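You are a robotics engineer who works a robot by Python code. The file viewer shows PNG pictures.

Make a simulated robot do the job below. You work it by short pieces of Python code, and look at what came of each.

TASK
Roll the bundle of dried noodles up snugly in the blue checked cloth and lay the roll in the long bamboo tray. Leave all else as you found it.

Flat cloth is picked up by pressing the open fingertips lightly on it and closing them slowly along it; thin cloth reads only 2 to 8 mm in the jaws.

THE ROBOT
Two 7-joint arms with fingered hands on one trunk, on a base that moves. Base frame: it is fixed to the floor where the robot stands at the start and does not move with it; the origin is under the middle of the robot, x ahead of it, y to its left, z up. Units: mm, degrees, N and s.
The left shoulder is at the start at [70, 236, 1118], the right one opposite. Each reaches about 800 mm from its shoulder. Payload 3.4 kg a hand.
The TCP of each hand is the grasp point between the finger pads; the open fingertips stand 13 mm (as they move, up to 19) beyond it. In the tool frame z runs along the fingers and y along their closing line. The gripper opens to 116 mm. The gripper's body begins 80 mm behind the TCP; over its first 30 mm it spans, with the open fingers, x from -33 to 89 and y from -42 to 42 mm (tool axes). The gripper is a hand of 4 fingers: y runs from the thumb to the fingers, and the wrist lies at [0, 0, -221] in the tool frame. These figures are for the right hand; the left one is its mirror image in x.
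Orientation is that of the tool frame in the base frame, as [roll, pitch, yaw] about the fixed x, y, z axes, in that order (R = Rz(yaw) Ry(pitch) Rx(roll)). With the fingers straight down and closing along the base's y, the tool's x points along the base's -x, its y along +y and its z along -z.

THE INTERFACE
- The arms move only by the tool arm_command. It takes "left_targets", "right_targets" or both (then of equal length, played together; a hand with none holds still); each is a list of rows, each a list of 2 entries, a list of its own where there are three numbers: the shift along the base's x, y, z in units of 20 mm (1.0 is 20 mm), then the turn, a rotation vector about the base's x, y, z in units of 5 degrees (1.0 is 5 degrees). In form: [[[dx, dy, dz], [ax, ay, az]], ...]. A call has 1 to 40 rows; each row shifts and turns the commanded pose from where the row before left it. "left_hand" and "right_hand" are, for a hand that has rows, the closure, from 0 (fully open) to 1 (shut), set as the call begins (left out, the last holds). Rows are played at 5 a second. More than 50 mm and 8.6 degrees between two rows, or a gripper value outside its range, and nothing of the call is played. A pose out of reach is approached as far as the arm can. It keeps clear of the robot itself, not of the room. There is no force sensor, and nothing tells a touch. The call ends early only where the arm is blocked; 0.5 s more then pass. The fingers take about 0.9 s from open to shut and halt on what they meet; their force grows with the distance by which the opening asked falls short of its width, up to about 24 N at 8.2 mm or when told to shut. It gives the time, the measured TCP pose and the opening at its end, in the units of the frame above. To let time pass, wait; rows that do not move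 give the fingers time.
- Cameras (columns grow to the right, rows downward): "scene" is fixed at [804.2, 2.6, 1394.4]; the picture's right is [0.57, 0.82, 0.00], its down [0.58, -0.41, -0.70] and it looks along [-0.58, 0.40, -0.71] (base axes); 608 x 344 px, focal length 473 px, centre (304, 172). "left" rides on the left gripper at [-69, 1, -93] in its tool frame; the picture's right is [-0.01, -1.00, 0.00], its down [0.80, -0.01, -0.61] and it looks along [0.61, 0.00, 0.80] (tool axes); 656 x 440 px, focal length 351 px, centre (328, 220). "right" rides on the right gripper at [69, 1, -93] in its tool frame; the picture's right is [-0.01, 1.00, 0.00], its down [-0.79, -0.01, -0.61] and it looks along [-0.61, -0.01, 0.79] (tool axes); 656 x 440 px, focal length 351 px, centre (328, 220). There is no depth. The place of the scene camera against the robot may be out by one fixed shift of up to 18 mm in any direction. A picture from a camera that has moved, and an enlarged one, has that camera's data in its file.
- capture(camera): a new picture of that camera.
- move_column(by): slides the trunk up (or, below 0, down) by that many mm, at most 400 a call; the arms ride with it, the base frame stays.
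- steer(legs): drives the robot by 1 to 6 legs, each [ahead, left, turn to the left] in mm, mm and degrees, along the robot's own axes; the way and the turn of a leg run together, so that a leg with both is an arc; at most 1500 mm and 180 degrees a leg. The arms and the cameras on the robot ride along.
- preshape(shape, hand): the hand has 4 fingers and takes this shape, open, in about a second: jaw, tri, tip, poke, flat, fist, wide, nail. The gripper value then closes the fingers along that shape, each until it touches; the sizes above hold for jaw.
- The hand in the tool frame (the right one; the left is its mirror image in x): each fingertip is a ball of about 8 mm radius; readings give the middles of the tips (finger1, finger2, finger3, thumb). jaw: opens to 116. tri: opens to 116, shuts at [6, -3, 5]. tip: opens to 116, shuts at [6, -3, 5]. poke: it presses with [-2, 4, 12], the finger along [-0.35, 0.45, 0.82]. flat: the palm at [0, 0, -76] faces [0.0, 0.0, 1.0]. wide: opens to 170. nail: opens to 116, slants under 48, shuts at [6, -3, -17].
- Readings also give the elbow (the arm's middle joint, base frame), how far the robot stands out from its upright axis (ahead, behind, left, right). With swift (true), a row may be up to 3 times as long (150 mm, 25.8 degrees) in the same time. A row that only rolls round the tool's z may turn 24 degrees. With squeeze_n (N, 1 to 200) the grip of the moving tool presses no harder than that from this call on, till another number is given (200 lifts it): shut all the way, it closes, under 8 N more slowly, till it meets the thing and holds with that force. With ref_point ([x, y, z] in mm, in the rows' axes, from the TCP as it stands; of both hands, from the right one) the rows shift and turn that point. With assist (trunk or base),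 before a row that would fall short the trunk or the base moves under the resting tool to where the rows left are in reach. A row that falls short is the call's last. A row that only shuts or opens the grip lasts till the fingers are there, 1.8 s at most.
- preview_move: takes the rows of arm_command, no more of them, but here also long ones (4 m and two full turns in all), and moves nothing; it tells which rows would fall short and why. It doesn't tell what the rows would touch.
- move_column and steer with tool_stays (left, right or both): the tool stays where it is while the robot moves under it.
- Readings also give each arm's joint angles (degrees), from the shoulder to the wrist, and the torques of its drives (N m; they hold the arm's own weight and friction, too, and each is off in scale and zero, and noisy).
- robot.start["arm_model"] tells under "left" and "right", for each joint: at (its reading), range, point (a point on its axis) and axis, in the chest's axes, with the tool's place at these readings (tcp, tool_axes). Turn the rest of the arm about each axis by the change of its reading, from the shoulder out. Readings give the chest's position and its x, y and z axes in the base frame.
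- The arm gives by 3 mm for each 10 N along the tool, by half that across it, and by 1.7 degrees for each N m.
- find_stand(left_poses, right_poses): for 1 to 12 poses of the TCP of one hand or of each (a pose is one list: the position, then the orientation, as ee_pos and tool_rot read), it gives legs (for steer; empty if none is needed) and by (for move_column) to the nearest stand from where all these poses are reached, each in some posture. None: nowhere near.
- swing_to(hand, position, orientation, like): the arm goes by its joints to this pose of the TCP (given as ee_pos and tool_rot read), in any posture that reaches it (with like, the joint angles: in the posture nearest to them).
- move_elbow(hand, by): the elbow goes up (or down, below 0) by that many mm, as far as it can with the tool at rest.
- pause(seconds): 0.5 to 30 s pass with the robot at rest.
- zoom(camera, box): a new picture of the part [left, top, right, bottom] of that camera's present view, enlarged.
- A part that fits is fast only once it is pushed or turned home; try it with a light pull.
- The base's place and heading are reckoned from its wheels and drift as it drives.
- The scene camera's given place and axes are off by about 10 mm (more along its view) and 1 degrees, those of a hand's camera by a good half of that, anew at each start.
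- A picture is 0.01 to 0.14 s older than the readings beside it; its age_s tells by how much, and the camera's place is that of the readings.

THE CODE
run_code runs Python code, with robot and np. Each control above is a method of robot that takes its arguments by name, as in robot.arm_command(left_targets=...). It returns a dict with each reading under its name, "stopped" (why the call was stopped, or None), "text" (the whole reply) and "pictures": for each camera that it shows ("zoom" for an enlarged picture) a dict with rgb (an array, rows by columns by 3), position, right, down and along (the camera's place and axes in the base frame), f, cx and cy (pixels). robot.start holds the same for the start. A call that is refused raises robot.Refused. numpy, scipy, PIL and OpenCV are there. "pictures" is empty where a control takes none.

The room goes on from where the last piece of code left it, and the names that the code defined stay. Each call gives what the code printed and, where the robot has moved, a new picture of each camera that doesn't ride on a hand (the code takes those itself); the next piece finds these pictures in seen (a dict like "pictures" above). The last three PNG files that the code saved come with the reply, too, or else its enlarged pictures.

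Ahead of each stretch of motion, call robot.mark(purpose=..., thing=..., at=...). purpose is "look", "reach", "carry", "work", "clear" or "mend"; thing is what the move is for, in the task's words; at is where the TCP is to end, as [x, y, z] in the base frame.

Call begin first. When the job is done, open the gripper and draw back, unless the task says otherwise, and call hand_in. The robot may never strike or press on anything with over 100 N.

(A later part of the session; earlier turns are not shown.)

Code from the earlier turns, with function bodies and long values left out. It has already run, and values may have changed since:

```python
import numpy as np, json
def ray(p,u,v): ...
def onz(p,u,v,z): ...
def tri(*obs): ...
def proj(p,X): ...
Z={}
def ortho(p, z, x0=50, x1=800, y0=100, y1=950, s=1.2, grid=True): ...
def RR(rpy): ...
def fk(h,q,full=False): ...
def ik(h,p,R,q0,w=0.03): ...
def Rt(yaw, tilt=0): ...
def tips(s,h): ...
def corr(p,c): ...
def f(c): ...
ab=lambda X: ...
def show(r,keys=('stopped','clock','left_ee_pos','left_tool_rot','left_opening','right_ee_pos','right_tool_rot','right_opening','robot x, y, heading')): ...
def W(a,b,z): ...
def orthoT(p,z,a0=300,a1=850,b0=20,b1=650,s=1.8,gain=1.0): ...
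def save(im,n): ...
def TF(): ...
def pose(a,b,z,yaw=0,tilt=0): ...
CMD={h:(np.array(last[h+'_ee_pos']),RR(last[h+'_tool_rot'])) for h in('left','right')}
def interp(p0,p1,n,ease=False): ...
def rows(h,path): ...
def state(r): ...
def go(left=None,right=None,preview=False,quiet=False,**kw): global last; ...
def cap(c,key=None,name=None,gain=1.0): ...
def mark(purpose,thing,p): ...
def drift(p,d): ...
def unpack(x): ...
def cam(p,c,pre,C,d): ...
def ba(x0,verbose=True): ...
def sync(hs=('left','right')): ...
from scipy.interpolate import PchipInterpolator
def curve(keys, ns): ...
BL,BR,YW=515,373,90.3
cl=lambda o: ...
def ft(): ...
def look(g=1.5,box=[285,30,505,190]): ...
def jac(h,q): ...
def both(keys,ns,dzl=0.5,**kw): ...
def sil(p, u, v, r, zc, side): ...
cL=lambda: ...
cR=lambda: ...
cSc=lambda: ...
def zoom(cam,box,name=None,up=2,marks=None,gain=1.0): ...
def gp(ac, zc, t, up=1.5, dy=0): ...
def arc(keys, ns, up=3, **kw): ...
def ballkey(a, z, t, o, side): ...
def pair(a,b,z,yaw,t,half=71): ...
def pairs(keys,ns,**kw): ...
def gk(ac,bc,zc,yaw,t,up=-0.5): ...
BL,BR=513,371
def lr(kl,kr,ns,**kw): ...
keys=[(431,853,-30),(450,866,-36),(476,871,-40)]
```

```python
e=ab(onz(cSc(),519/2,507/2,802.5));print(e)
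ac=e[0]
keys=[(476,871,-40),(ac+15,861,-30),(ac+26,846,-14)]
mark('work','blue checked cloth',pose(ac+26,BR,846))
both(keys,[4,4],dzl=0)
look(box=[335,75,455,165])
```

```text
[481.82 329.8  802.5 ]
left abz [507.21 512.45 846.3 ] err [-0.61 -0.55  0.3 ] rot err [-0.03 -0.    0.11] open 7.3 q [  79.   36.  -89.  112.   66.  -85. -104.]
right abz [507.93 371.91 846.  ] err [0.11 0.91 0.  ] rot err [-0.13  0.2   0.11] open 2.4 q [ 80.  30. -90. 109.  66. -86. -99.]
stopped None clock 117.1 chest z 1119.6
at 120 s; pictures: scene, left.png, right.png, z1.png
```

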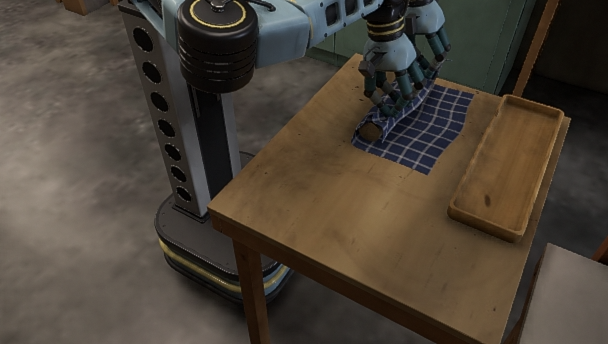

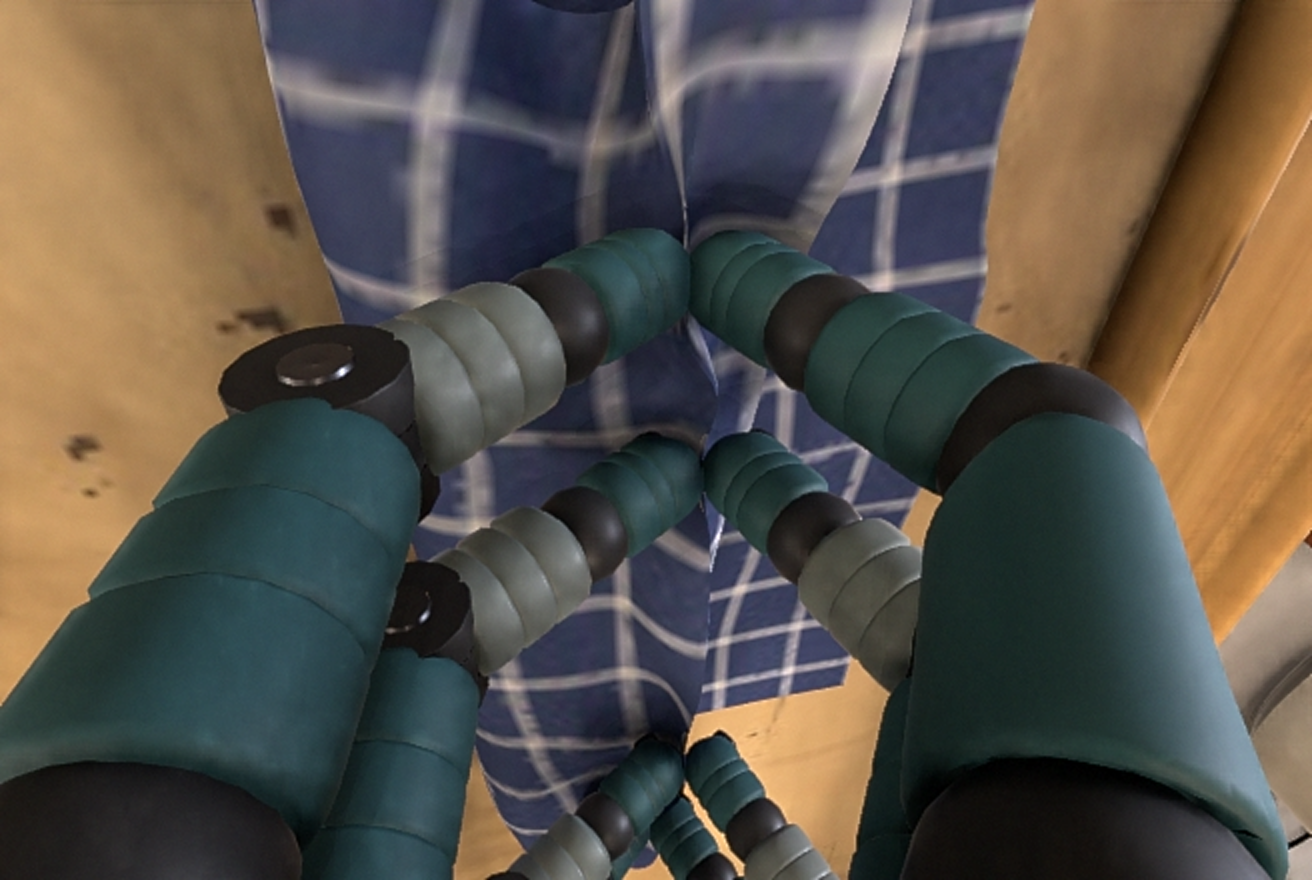

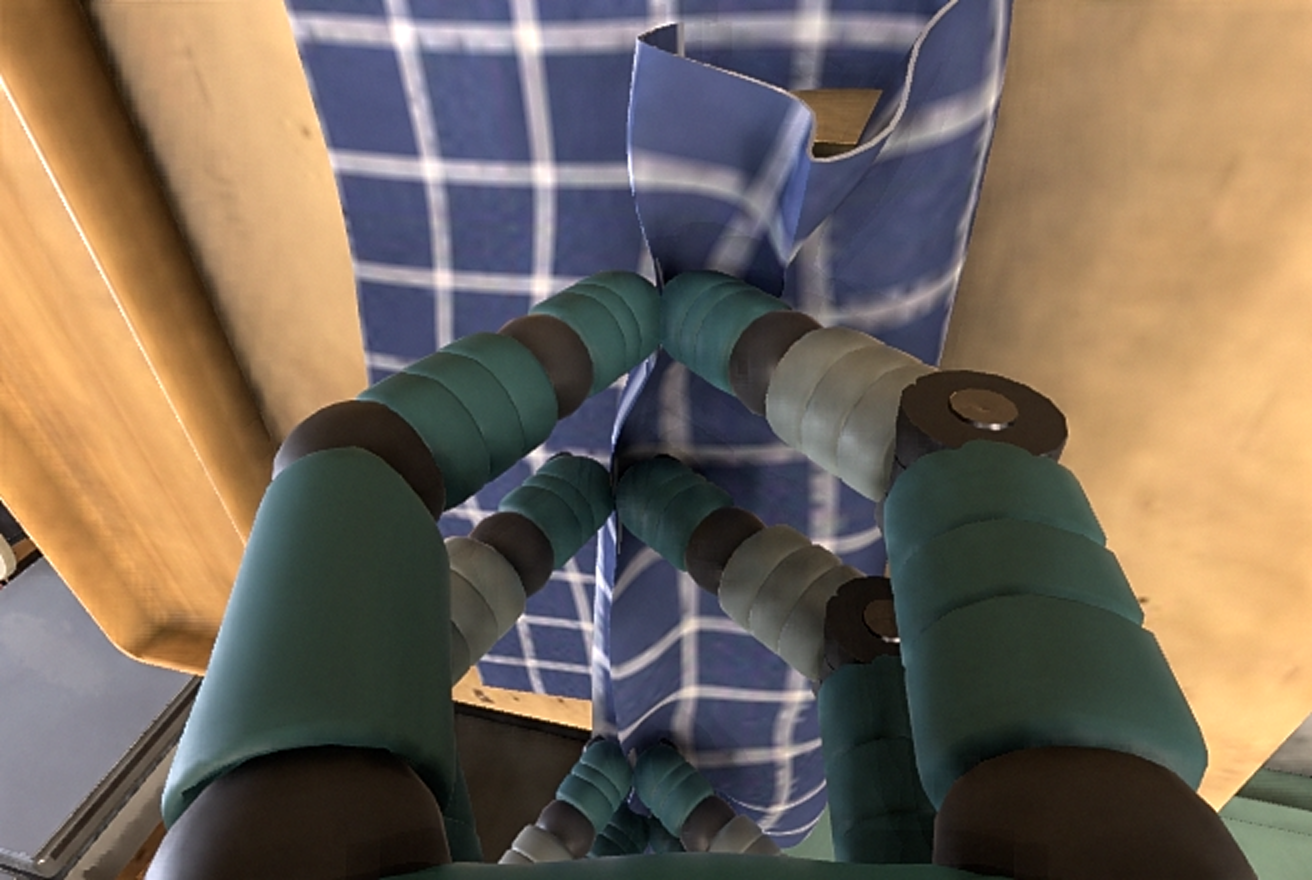

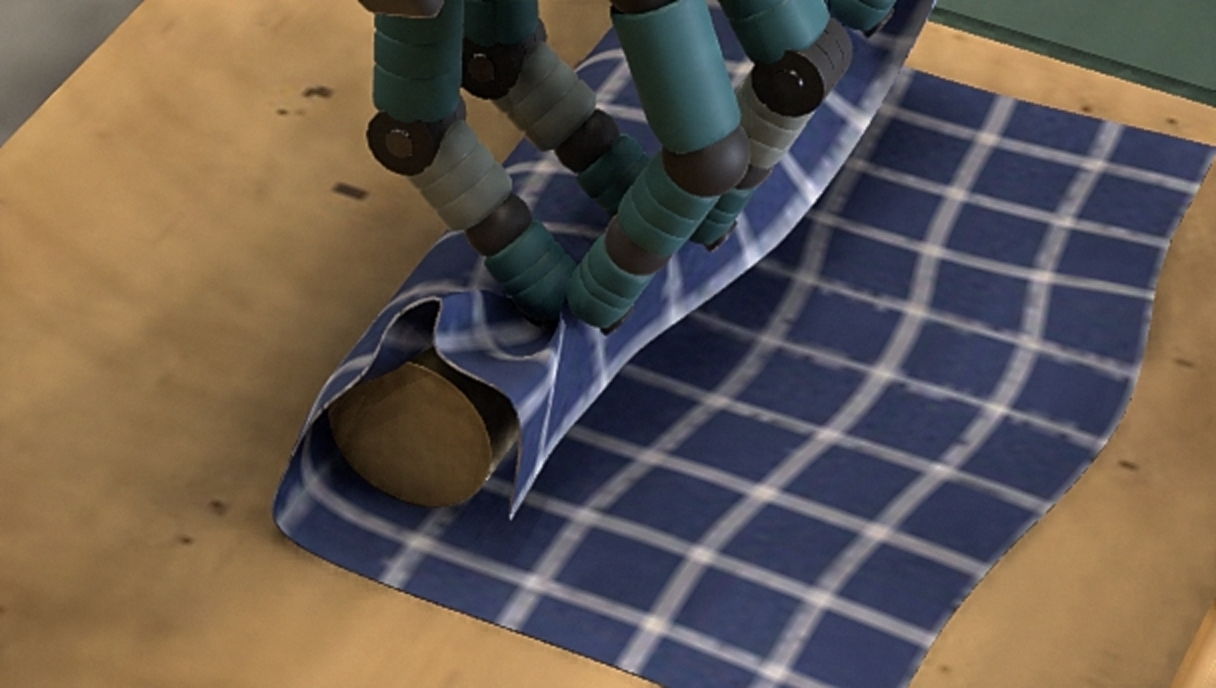

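```python
mark('work','blue checked cloth',pose(505,BR,850))
both([(ac+26,846,-14),(ac+27,846,-12),(ac+22,851,-4)],[2,3],dzl=0,left_hand=cl(20),right_hand=cl(20))
look(box=[335,75,455,165])
```

```text
left abz [503.89 512.59 851.2 ] err [ 0.07 -0.41  0.2 ] rot err [ 0.12 -0.1   0.  ] open 19.8 q [  80.   34.  -86.  104.   77.  -89. -110.]
right abz [503.5 371.  851.1] err [-0.32  0.    0.1 ] rot err [-0.08  0.1   0.1 ] open 20.7 q [  80.   28.  -86.  101.   77.  -90. -106.]
stopped None clock 121.3 chest z 1119.6
at 121 s; pictures: scene, left.png, right.png, z1.png
```

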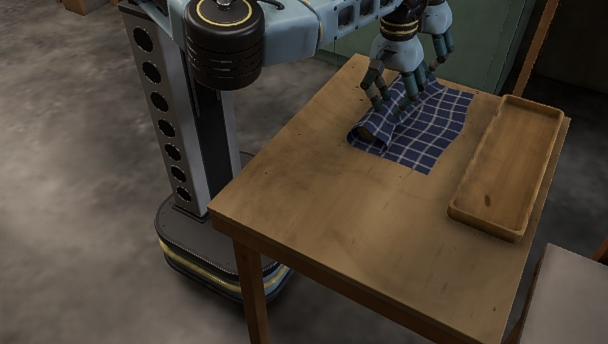

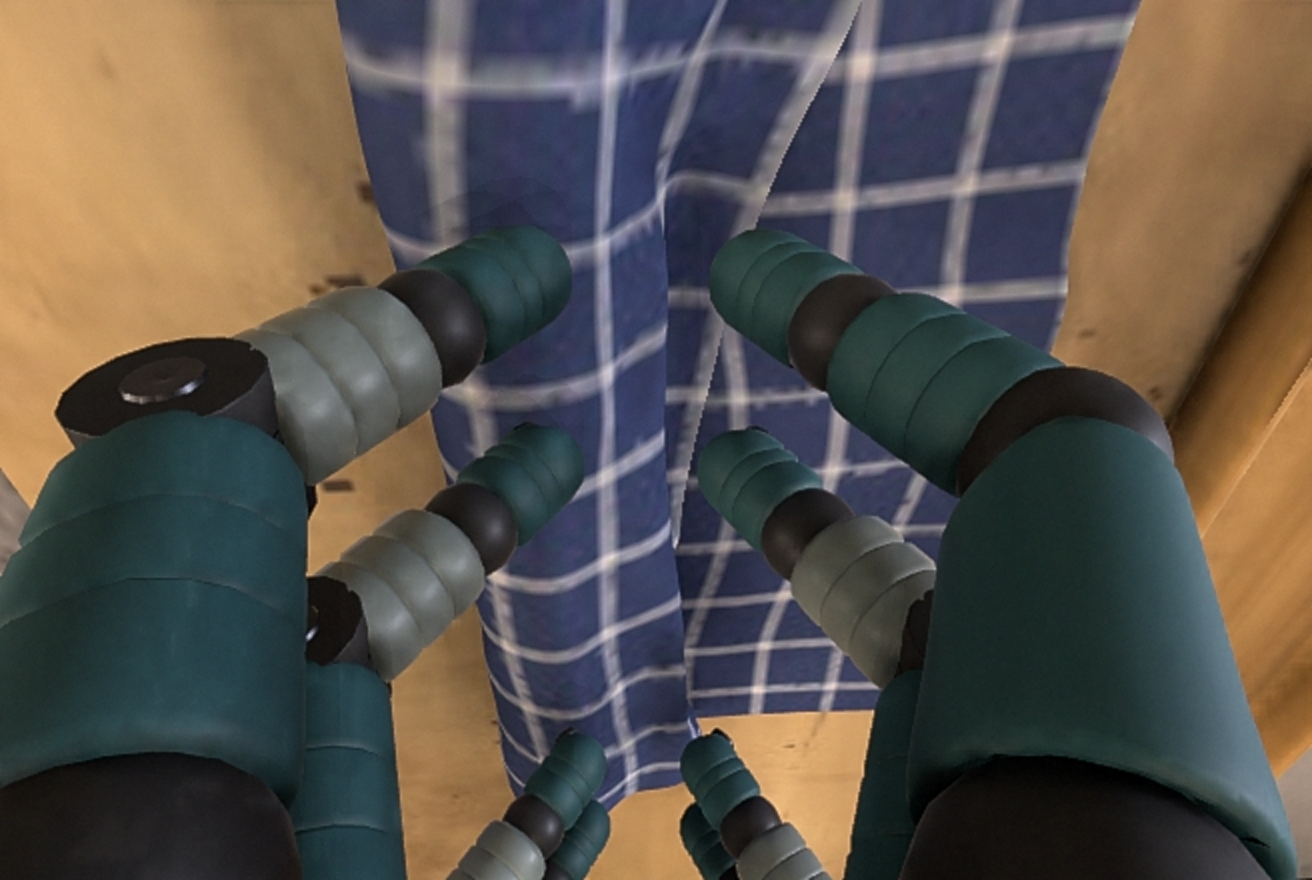

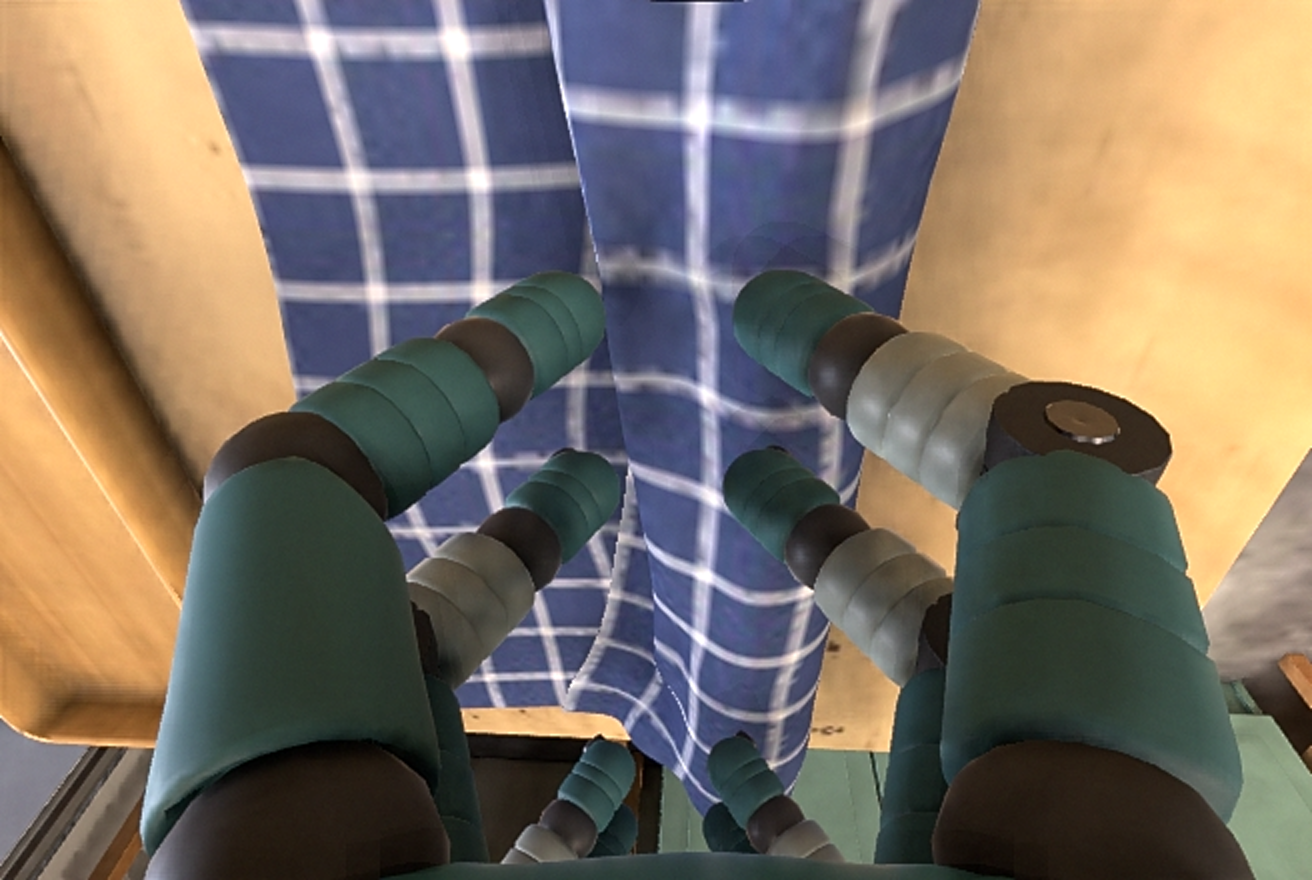

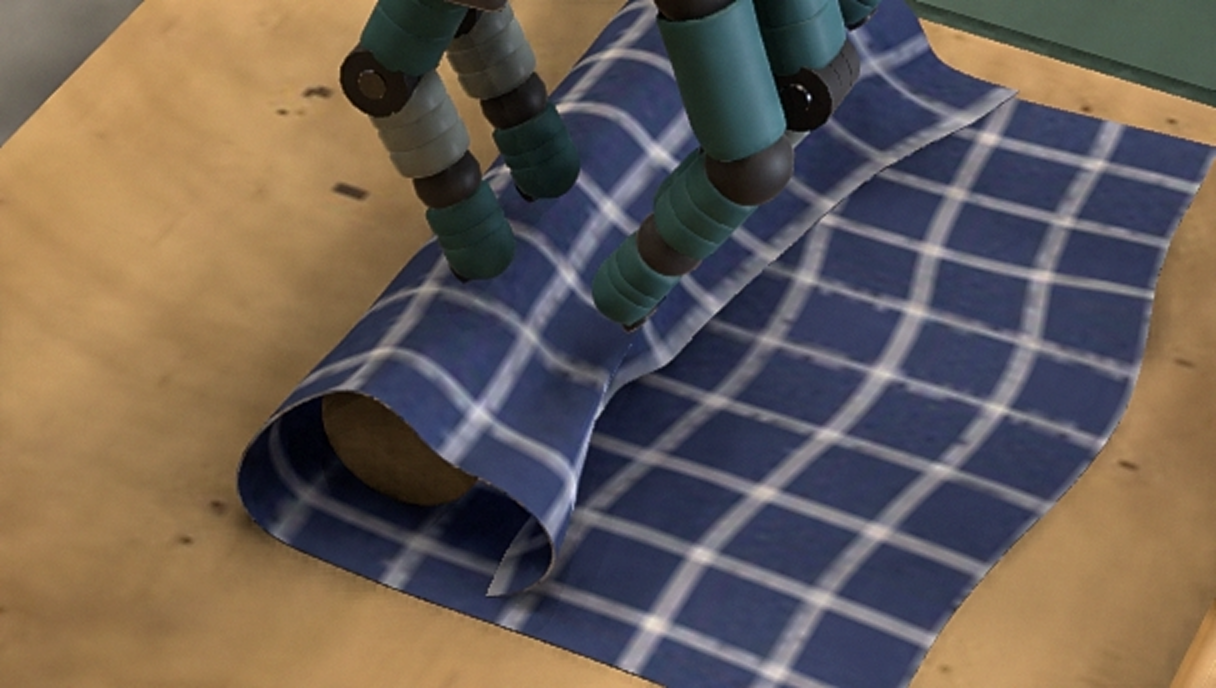

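```python
e=ab(onz(cSc(),401/2,440/2,802.5));print(e)
print('back',[sil(cL(),*uv,23,802.5,-1) for uv in [(340,30),(392,250),(445,460),(485,640)]],[sil(cR(),*uv,23,802.5,-1) for uv in [(975,30),(915,250),(860,470),(822,660)]])
def stroke(a0,zc,D,gain,p0,p1,n,t,o,side):
    ks=[]
    for i in range(n+1):
        s_=i/n;s_=0.6*s_+0.4*(3*s_**2-2*s_**3)
        ph=np.radians(p0+(p1-p0)*s_);a_=a0+gain*(ph-np.radians(p0))
        ks.append(ballkey(a_+D*np.sin(ph),zc+D*np.cos(ph),t,o,side))
    return ks,a_
def play(ks,dzl=0.2,dal=0,**kw):
    return go([pose(a+dal,BL,z+dzl,YW,t) for a,z,t in ks],[pose(a,BR,z,YW,t) for a,z,t in ks],**kw)
def seg(keys,ns):
    t=np.r_[0,np.cumsum(ns)];f=PchipInterpolator(t,np.array(keys,float));return [tuple(f(i)) for i in range(1,t[-1]+1)]
a0=481.5;OP=60;TT=-6
ks,a1=stroke(a0,802.5,28.8,29.9,48,-24,10,TT,OP,1);print(a1,ks[0],ks[-1])
pre=ballkey(a0+38*np.sin(np.radians(42)),802.5+38*np.cos(np.radians(42))+3,TT,OP,1)
app=seg([(ac+22,851,-4),(pre[0]+8,850,TT),pre,ks[0]],[3,2,2])
play(app+ks[1:],preview=True);
```

```text
[482.68 326.22 802.5 ]
back [(np.float64(476.2), 559), (np.float64(476.7), 520), (np.float64(478.2), 464), (np.float64(478.5), 391)] [(np.float64(475.1), 315), (np.float64(476.9), 356), (np.float64(478.4), 418), (np.float64(477.4), 501)]
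443.9265518630661 (np.float64(464.64036086505007), np.float64(822.2742283881215), -6) (np.float64(393.9503264337842), np.float64(829.3133761050933), -6)
every row is in reach
left fingertips at the last pose, as now bent (base frame): [[134.0, 637.0, 823.0], [149.0, 602.0, 823.0], [182.0, 617.0, 827.0], [167.0, 651.0, 826.0]]
right fingertips at the last pose, as now bent (base frame): [[206.0, 472.0, 823.0], [190.0, 507.0, 823.0], [223.0, 522.0, 826.0], [239.0, 487.0, 826.0]]
at 121 s; pictures: scene
```

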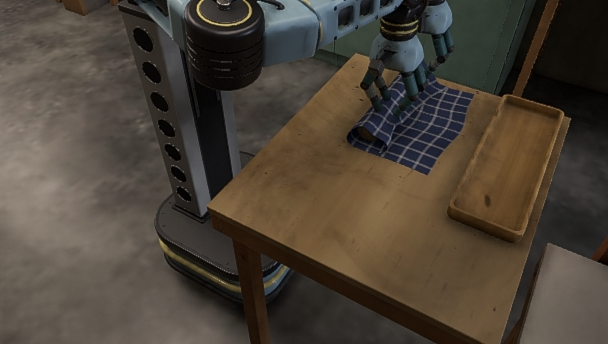

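```python
mark('work','bundle of dried noodles in the cloth',pose(ks[-1][0],BR,ks[-1][1]))
play(app,left_hand=cl(OP),right_hand=cl(OP));ft()
Z['s']=zoom('scene',[335,85,435,155],'z2.png',gain=1.7)
play(ks[1:]);ft()
cap('left','L','left.png',1.4);cap('right','R');Z['s']=zoom('scene',[315,70,435,160],'z1.png',gain=1.7)
```

```text
left abz [463.97 512.83 822.6 ] err [-0.67 -0.17  0.13] rot err [0.03 0.1  0.1 ] open 60.2 q [  77.   37.  -90.  114.   72.  -86. -103.]
right abz [464.51 370.62 822.8 ] err [-0.13 -0.38  0.53] rot err [-0.27  0.1   0.1 ] open 60.6 q [ 76.  30. -90. 111.  71. -88. -98.]
stopped None clock 123.4 chest z 1119.4
left [[426.9, 531.2, 813.9], [427.3, 493.7, 813.8], [502.4, 494.1, 823.0], [502.5, 531.5, 821.6]] [9.89, 0.82, 5.0, 0.85, 0.1, 0.02, 0.12]
right [[427.7, 351.7, 814.3], [426.4, 389.4, 814.3], [504.0, 389.5, 822.2], [503.3, 352.1, 821.5]] [9.86, 0.58, 5.9, 0.61, 0.27, -0.06, 0.02]
left abz [393.5  513.26 833.3 ] err [-0.45  0.26  3.79] rot err [ 0.34 -0.7   0.  ] open 57.7 q [ 76.  40. -91. 130.  69. -89. -91.]
right abz [392.04 369.96 831.7 ] err [-1.91 -1.04  2.39] rot err [-0.17 -0.3   0.1 ] open 57.2 q [ 76.  32. -91. 126.  70. -91. -85.]
stopped None clock 126.1 chest z 1118.6
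left [[356.6, 531.7, 824.1], [356.9, 494.2, 823.9], [429.0, 494.7, 832.4], [430.3, 531.5, 833.3]] [6.76, 0.8, 1.95, -0.41, 0.14, 0.24, 0.13]
right [[355.3, 351.1, 822.9], [354.0, 388.8, 822.9], [427.8, 389.9, 830.7], [428.4, 352.4, 831.5]] [7.85, 0.67, 4.02, -0.75, 0.07, 0.02, -0.05]
at 126 s; pictures: scene, z2.png, left.png, z1.png
```

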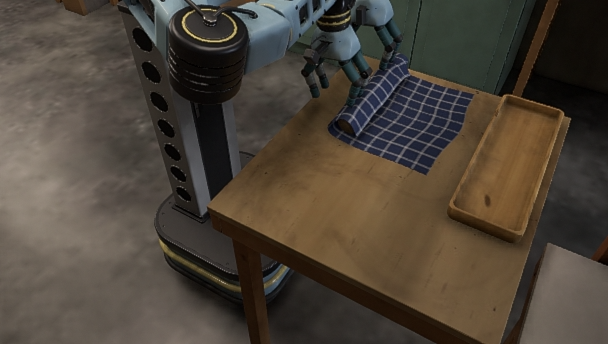

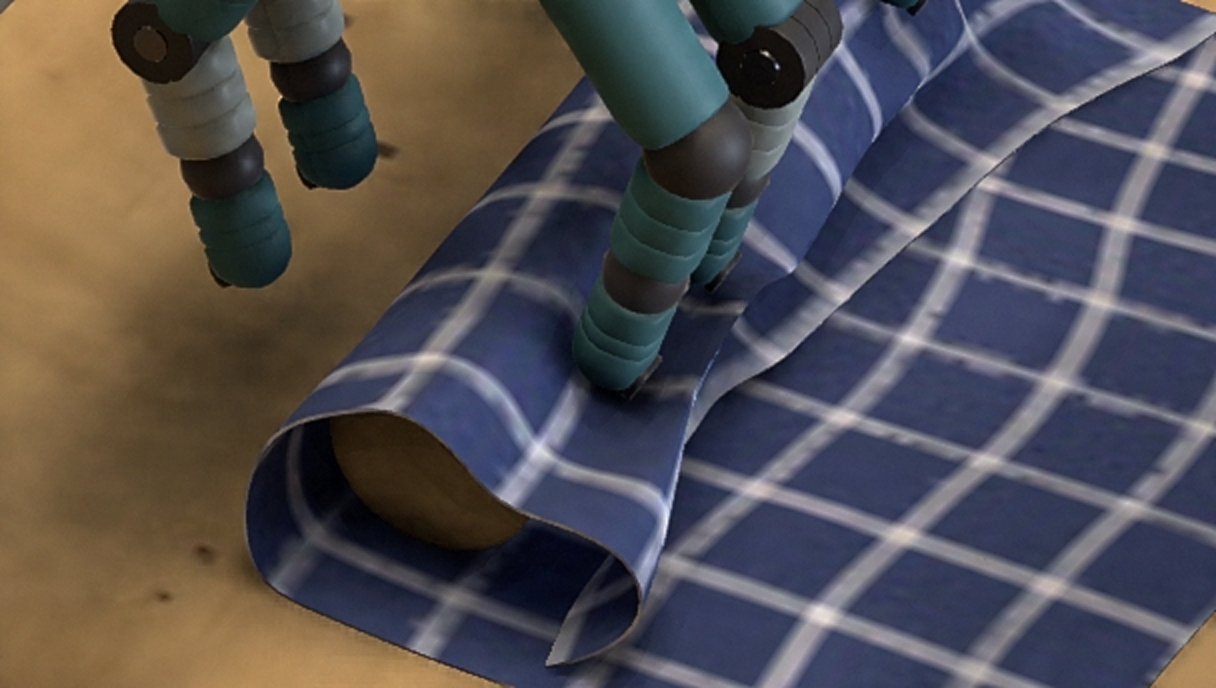

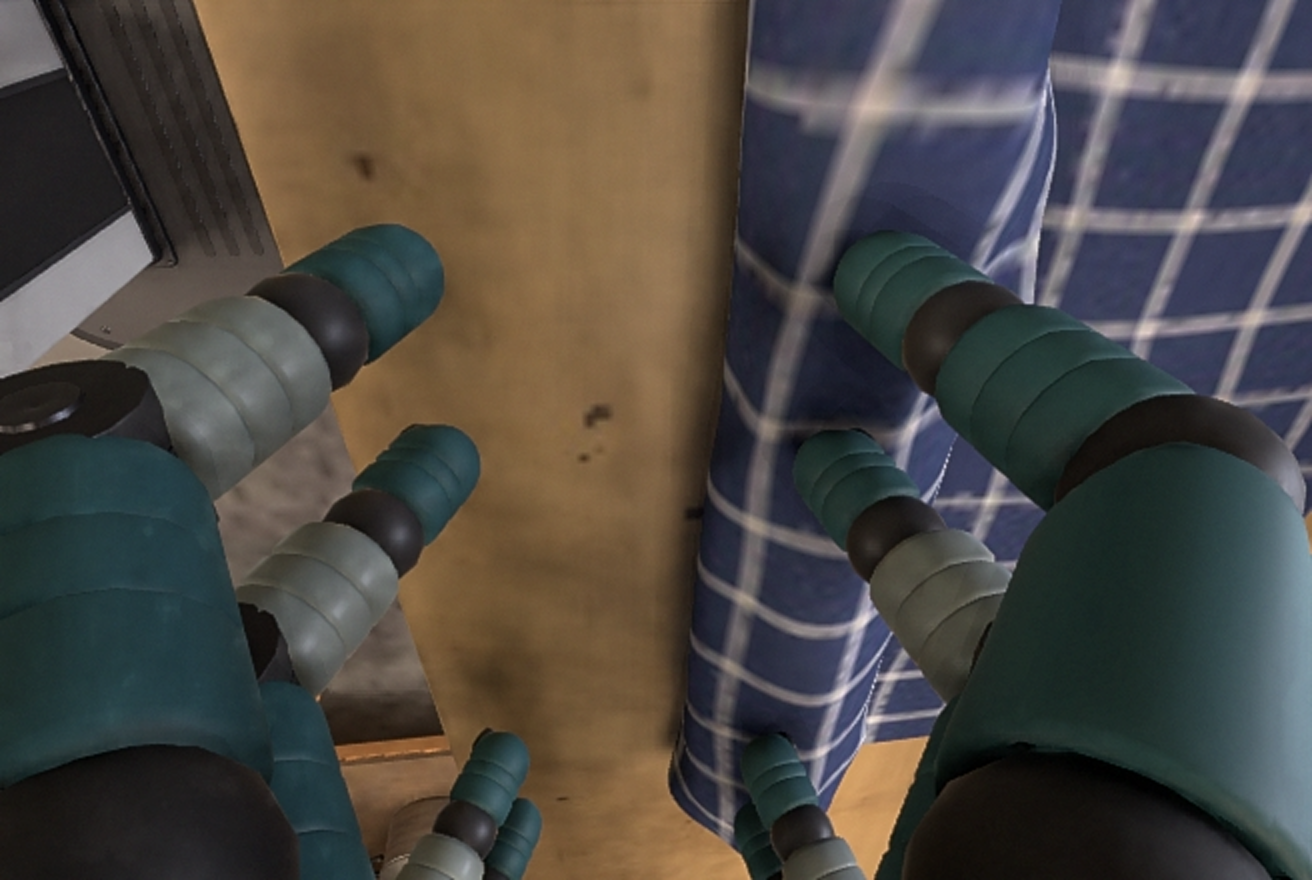

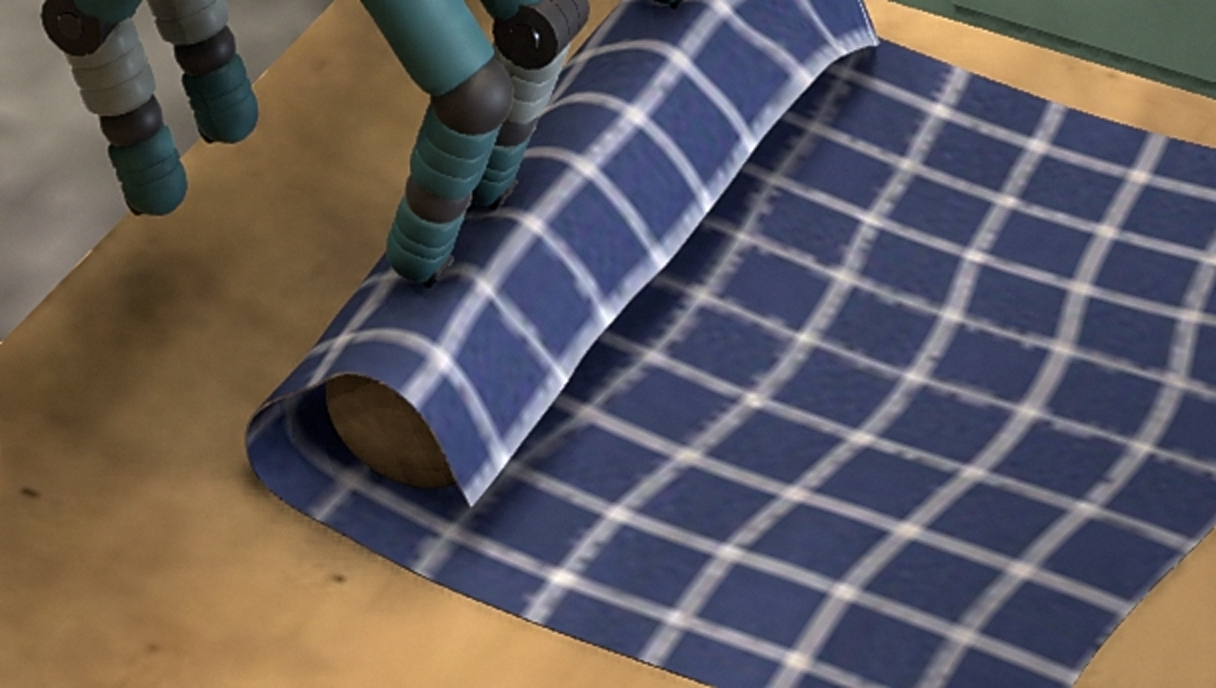

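```python
e=ab(onz(cSc(),391/2,430/2,802.5));print(e)
print('back',[sil(cL(),*uv,23,802.5,-1) for uv in [(748,30),(735,250),(710,460),(690,640)]])
print('front',[sil(cL(),*uv,23,802.5,1) for uv in [(1056,30),(1053,180),(950,460),(880,670)]])
Z['s2']=zoom('scene',[365,50,425,100],'z1.png',gain=2)
cap('right','R','right.png',1.4);
```

```text
[440.74 321.5  802.5 ]
back [(np.float64(434.9), 562), (np.float64(435.9), 526), (np.float64(434.3), 475), (np.float64(432.5), 408)]
front [(np.float64(435.7), 562), (np.float64(443.5), 538), (np.float64(442.3), 471), (np.float64(442.9), 385)]
at 126 s; pictures: z1.png, right.png
```

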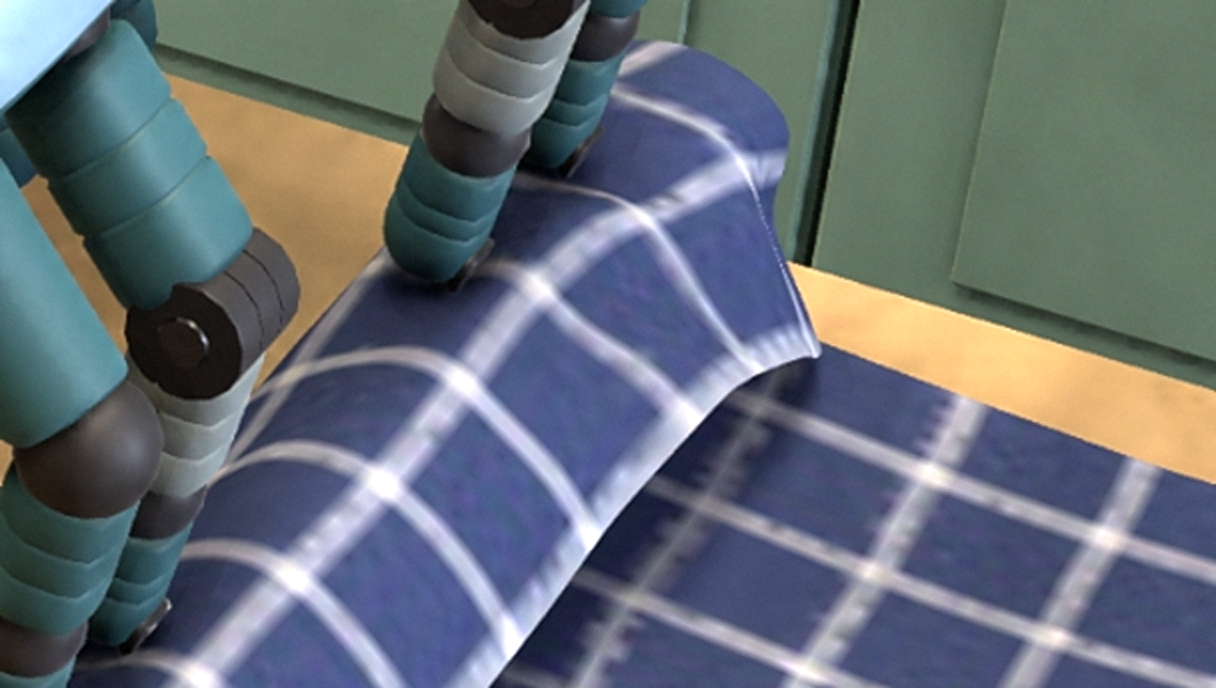

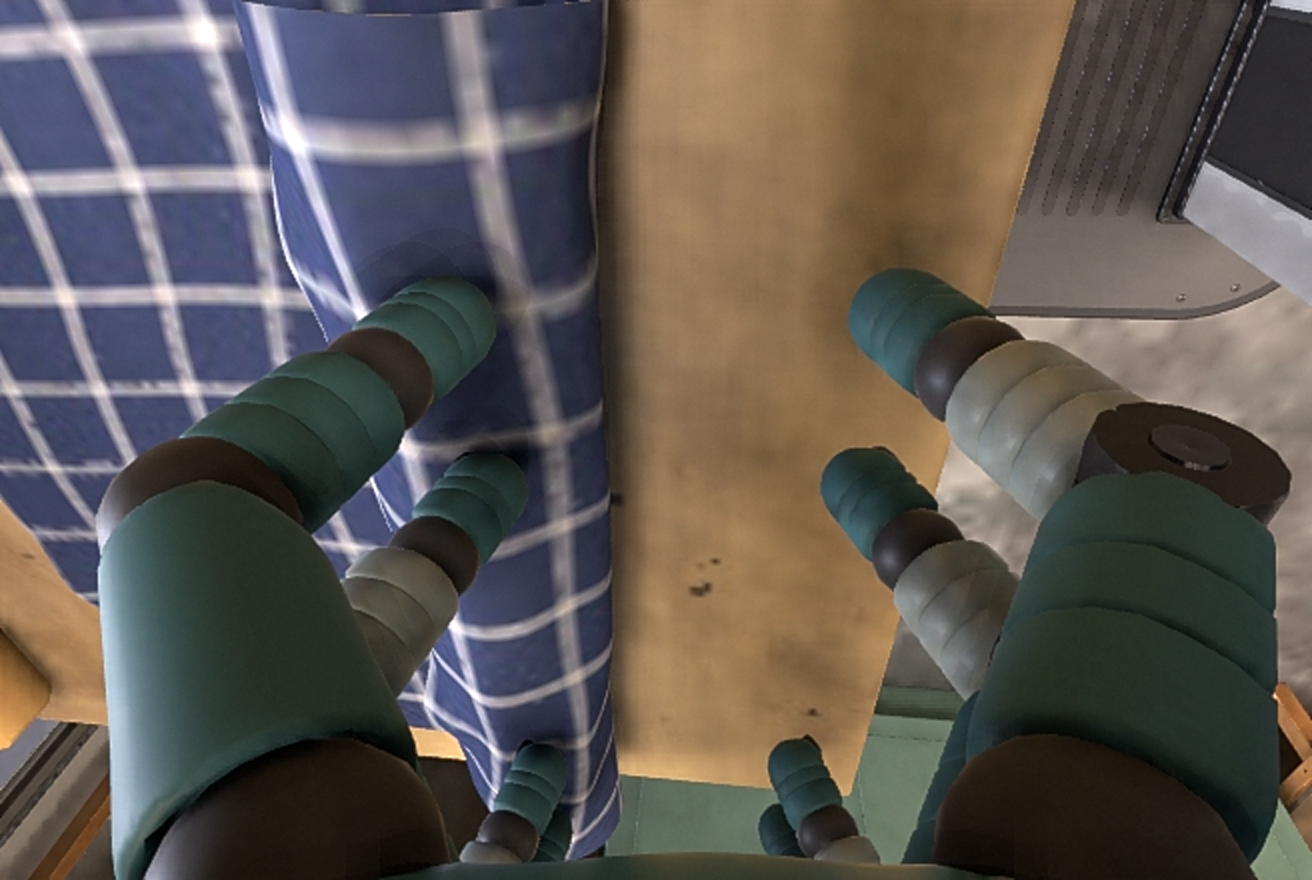

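```python
ks,a1=stroke(439.5,802.5,29.3,29.9,-18,54,12,TT,OP,1);print(a1,ks[0],ks[-1])
mark('work','bundle of dried noodles in the cloth',pose(ks[-1][0],BR,ks[-1][1]))
play(ks[1:],dzl=0.9);ft()
cap('left','L','left.png',1.4);cap('right','R','right.png',1.4);Z['s']=zoom('scene',[330,70,450,160],'z1.png',gain=1.9)
```

```text
477.0734481369339 (np.float64(392.18359195611515), np.float64(830.8692228524344), -6) (np.float64(462.515435963421), np.float64(820.2253748171559), -6)
left abz [461.81 513.11 821.4 ] err [-0.71  0.11  0.27] rot err [ 0.03  0.2  -0.1 ] open 59.3 q [  76.   37.  -90.  115.   71.  -86. -103.]
right abz [463.1  370.14 819.8 ] err [ 0.59 -0.86 -0.43] rot err [-0.17  0.1   0.1 ] open 59.4 q [ 76.  30. -90. 111.  71. -87. -98.]
stopped None clock 129.0 chest z 1118.0
left [[424.8, 531.6, 812.7], [425.1, 494.1, 812.6], [501.1, 493.9, 820.5], [500.6, 532.4, 820.3]] [10.48, 0.81, 6.03, 0.66, -0.15, 0.18, 0.12]
right [[426.3, 351.3, 811.2], [425.0, 388.9, 811.3], [501.1, 389.7, 818.7], [501.7, 352.6, 818.5]] [10.35, -0.41, 6.21, -0.08, -0.09, 0.06, -0.03]
at 129 s; pictures: scene, left.png, right.png, z1.png
```

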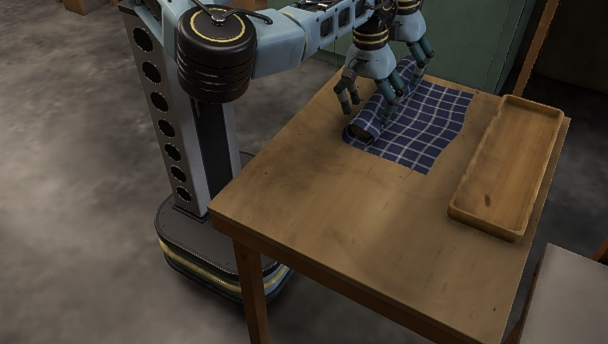

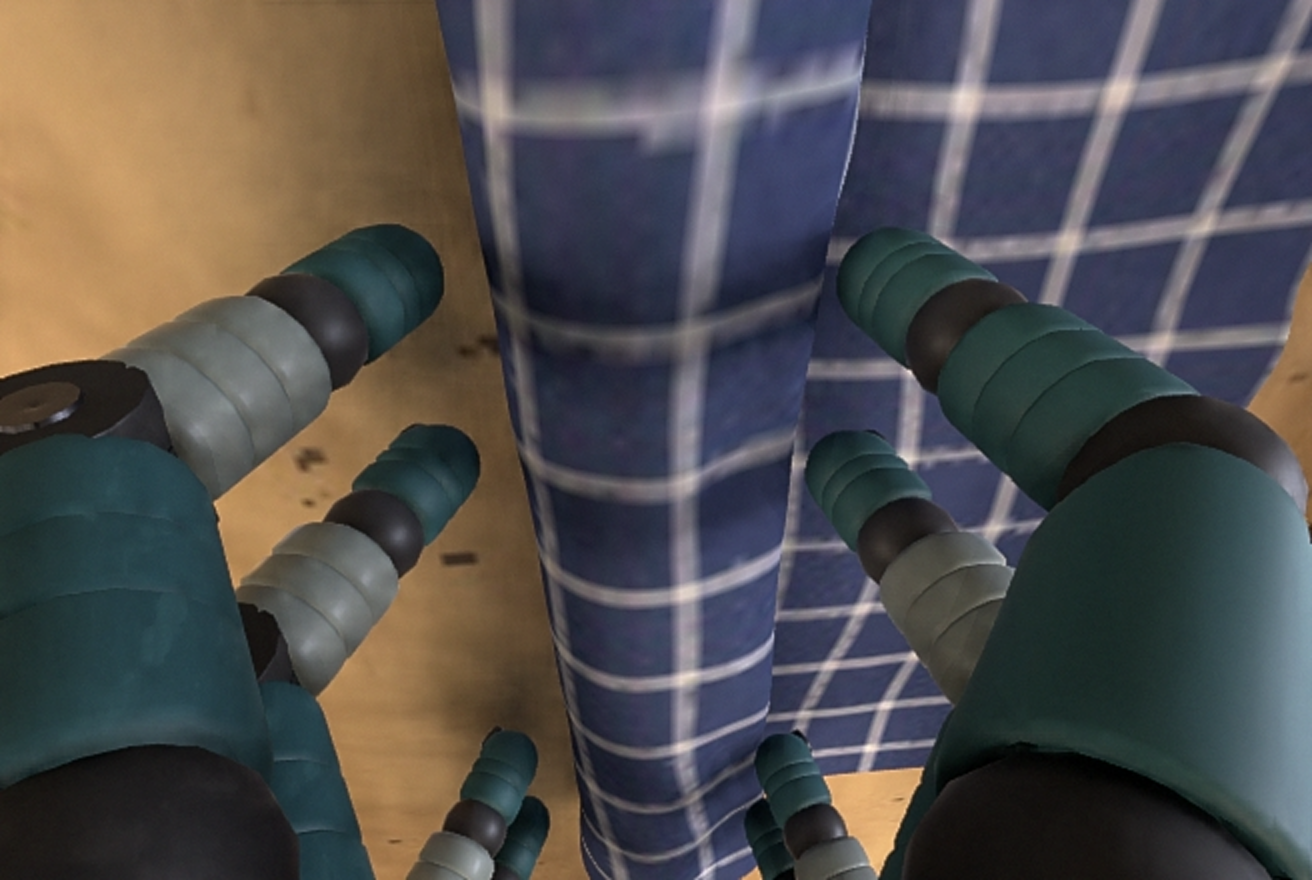

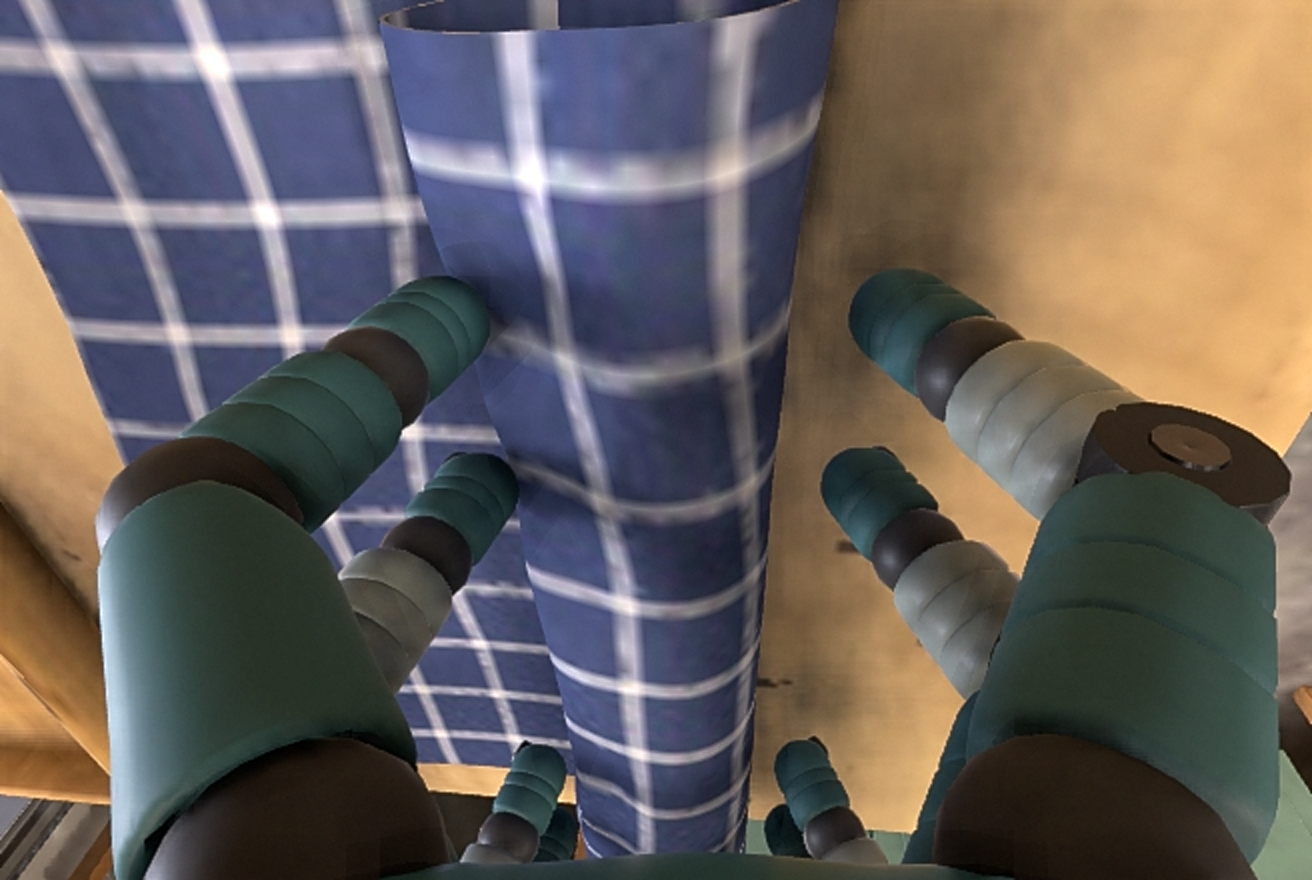

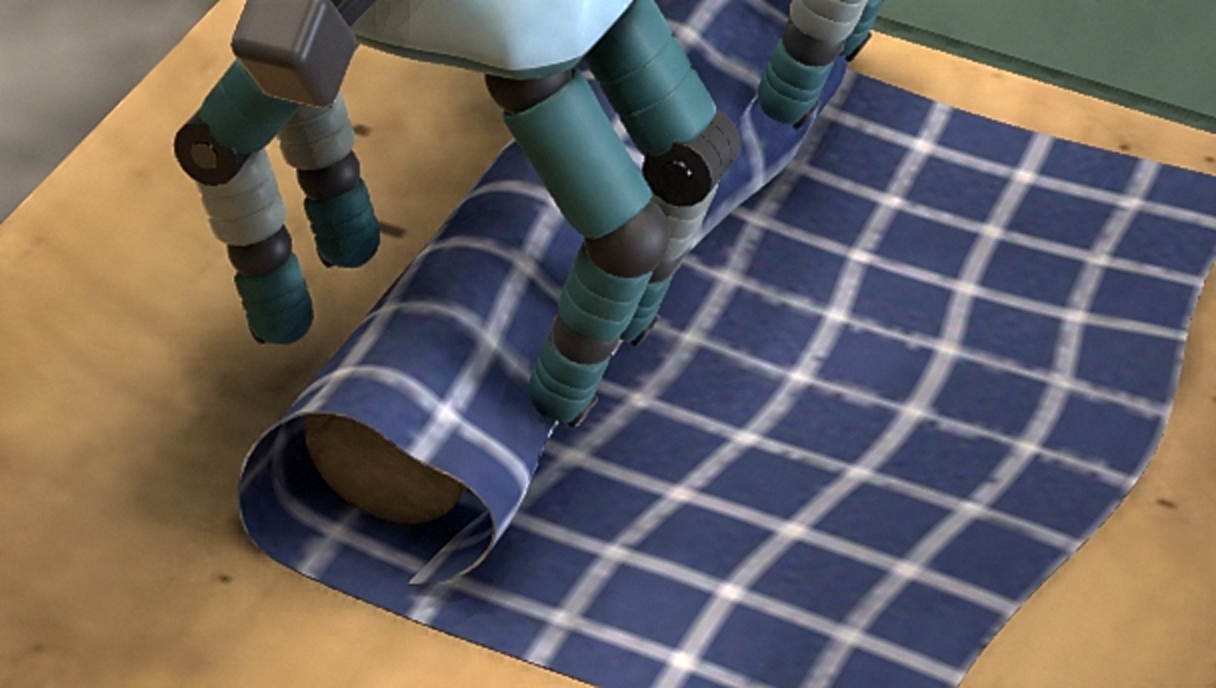

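```python
e=ab(onz(cSc(),385/2,462/2,802.5));print(e,ab(onz(cSc(),412/2,584/2,783)))
print('back',[sil(cL(),*uv,23,802.5,-1) for uv in [(440,30),(487,270),(530,510),(570,720)]],[sil(cR(),*uv,23,802.5,-1) for uv in [(835,30),(795,270),(770,500),(752,740)]])
print('front',[sil(cL(),*uv,23,802.5,1) for uv in [(866,30),(828,260),(790,480),(770,700)]],[sil(cR(),*uv,23,802.5,1) for uv in [(385,35),(435,240),(497,440),(550,650)]])
print('far edge',[ab(onz(cL(),u/2,v/2,782)).round() for u,v in [(1290,330),(1255,400)]],[ab(onz(cR(),u/2,v/2,782)).round() for u,v in [(10,200),(70,320),(115,440)]])
Z['s2']=zoom('scene',[345,115,395,155],'z1.png',gain=2.6)
```

```text
[468.83 324.72 802.5 ] [486.03 308.96 783.  ]
back [(np.float64(457.8), 563), (np.float64(459.4), 529), (np.float64(461.2), 474), (np.float64(464.6), 393)] [(np.float64(464.1), 311), (np.float64(465.7), 347), (np.float64(465.2), 400), (np.float64(462.1), 496)]
front [(np.float64(469.2), 563), (np.float64(469.3), 529), (np.float64(469.2), 479), (np.float64(474.0), 395)] [(np.float64(482.0), 312), (np.float64(480.8), 343), (np.float64(476.4), 387), (np.float64(472.4), 460)]
far edge [array([616., 499., 782.]), array([618., 479., 782.])] [array([607., 346., 782.]), array([609., 374., 782.]), array([616., 410., 782.])]
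at 129 s; pictures: z1.png
```

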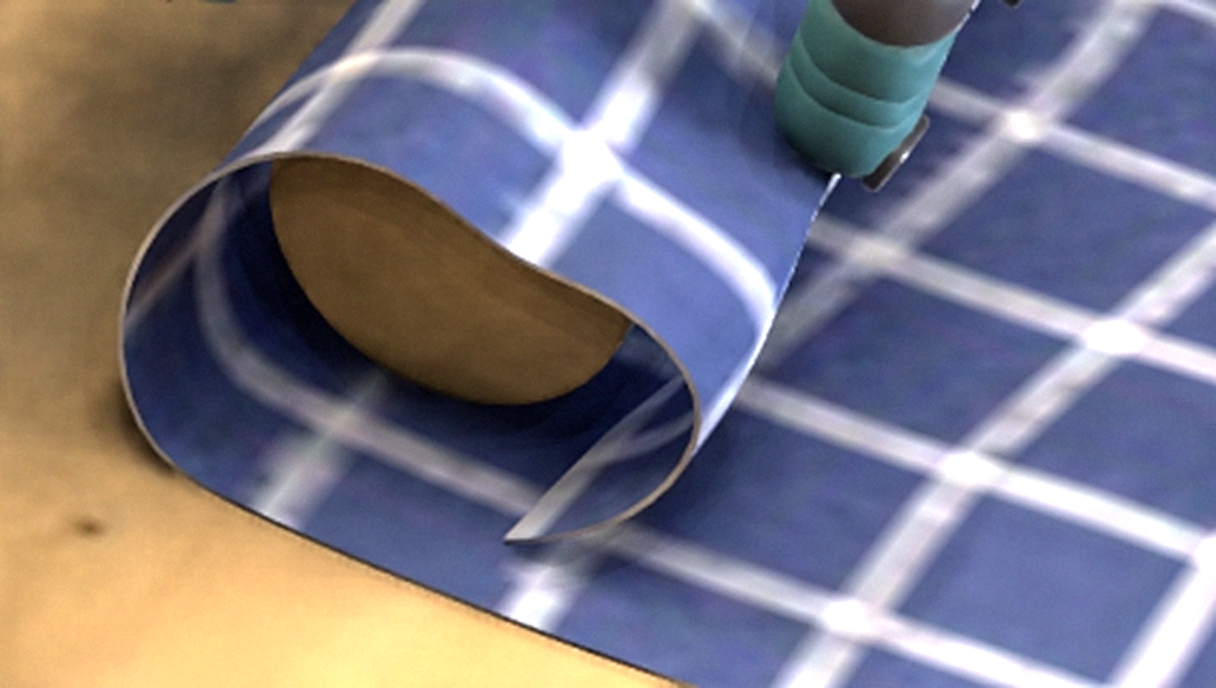

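```python
cur=ks[-1]
def fb(a,z,t,o): return ballkey(a,z,t,o,1)
kr=[cur,fb(516,812,2,76),fb(516,796,6,76),fb(508,793,6,76),fb(498,792.5,6,76)]
mark('work','blue checked cloth',pose(kr[-1][0],BR,kr[-1][1]))
pr=seg(kr,[2,2,2,3]);pl=seg([cur]+[(a-2,z+0.5,t) for a,z,t in kr[1:]],[2,2,2,3])
go([pose(a,BL,z,YW,t) for a,z,t in pl],[pose(a,BR,z,YW,t) for a,z,t in pr],left_hand=cl(76),right_hand=cl(76))
ft();cap('left','L','left.png',1.4);cap('right','R','right.png',1.4);Z['s']=zoom('scene',[340,105,410,160],'z1.png',gain=2.4)
```

```text
left abz [451.6  512.97 802.6 ] err [ 0.88 -0.03  0.32] rot err [-0.13  0.2   0.  ] open 76.3 q [  75.   34.  -90.  105.   82.  -87. -110.]
right abz [452.44 370.96 801.1 ] err [-0.28 -0.04 -0.68] rot err [-0.13  0.1   0.3 ] open 75.7 q [  75.   28.  -90.  102.   81.  -88. -105.]
stopped None clock 131.3 chest z 1118.0
left [[405.3, 531.5, 802.9], [405.4, 493.3, 802.5], [496.0, 494.7, 792.7], [496.8, 532.9, 792.7]] [11.41, 0.86, 6.42, 0.34, 0.15, 0.05, 0.06]
right [[406.2, 351.7, 800.7], [405.9, 389.6, 801.1], [496.6, 389.7, 791.6], [497.9, 353.5, 790.4]] [11.7, 0.33, 6.14, 0.5, 0.26, -0.07, 0.02]
at 131 s; pictures: scene, left.png, right.png, z1.png
```

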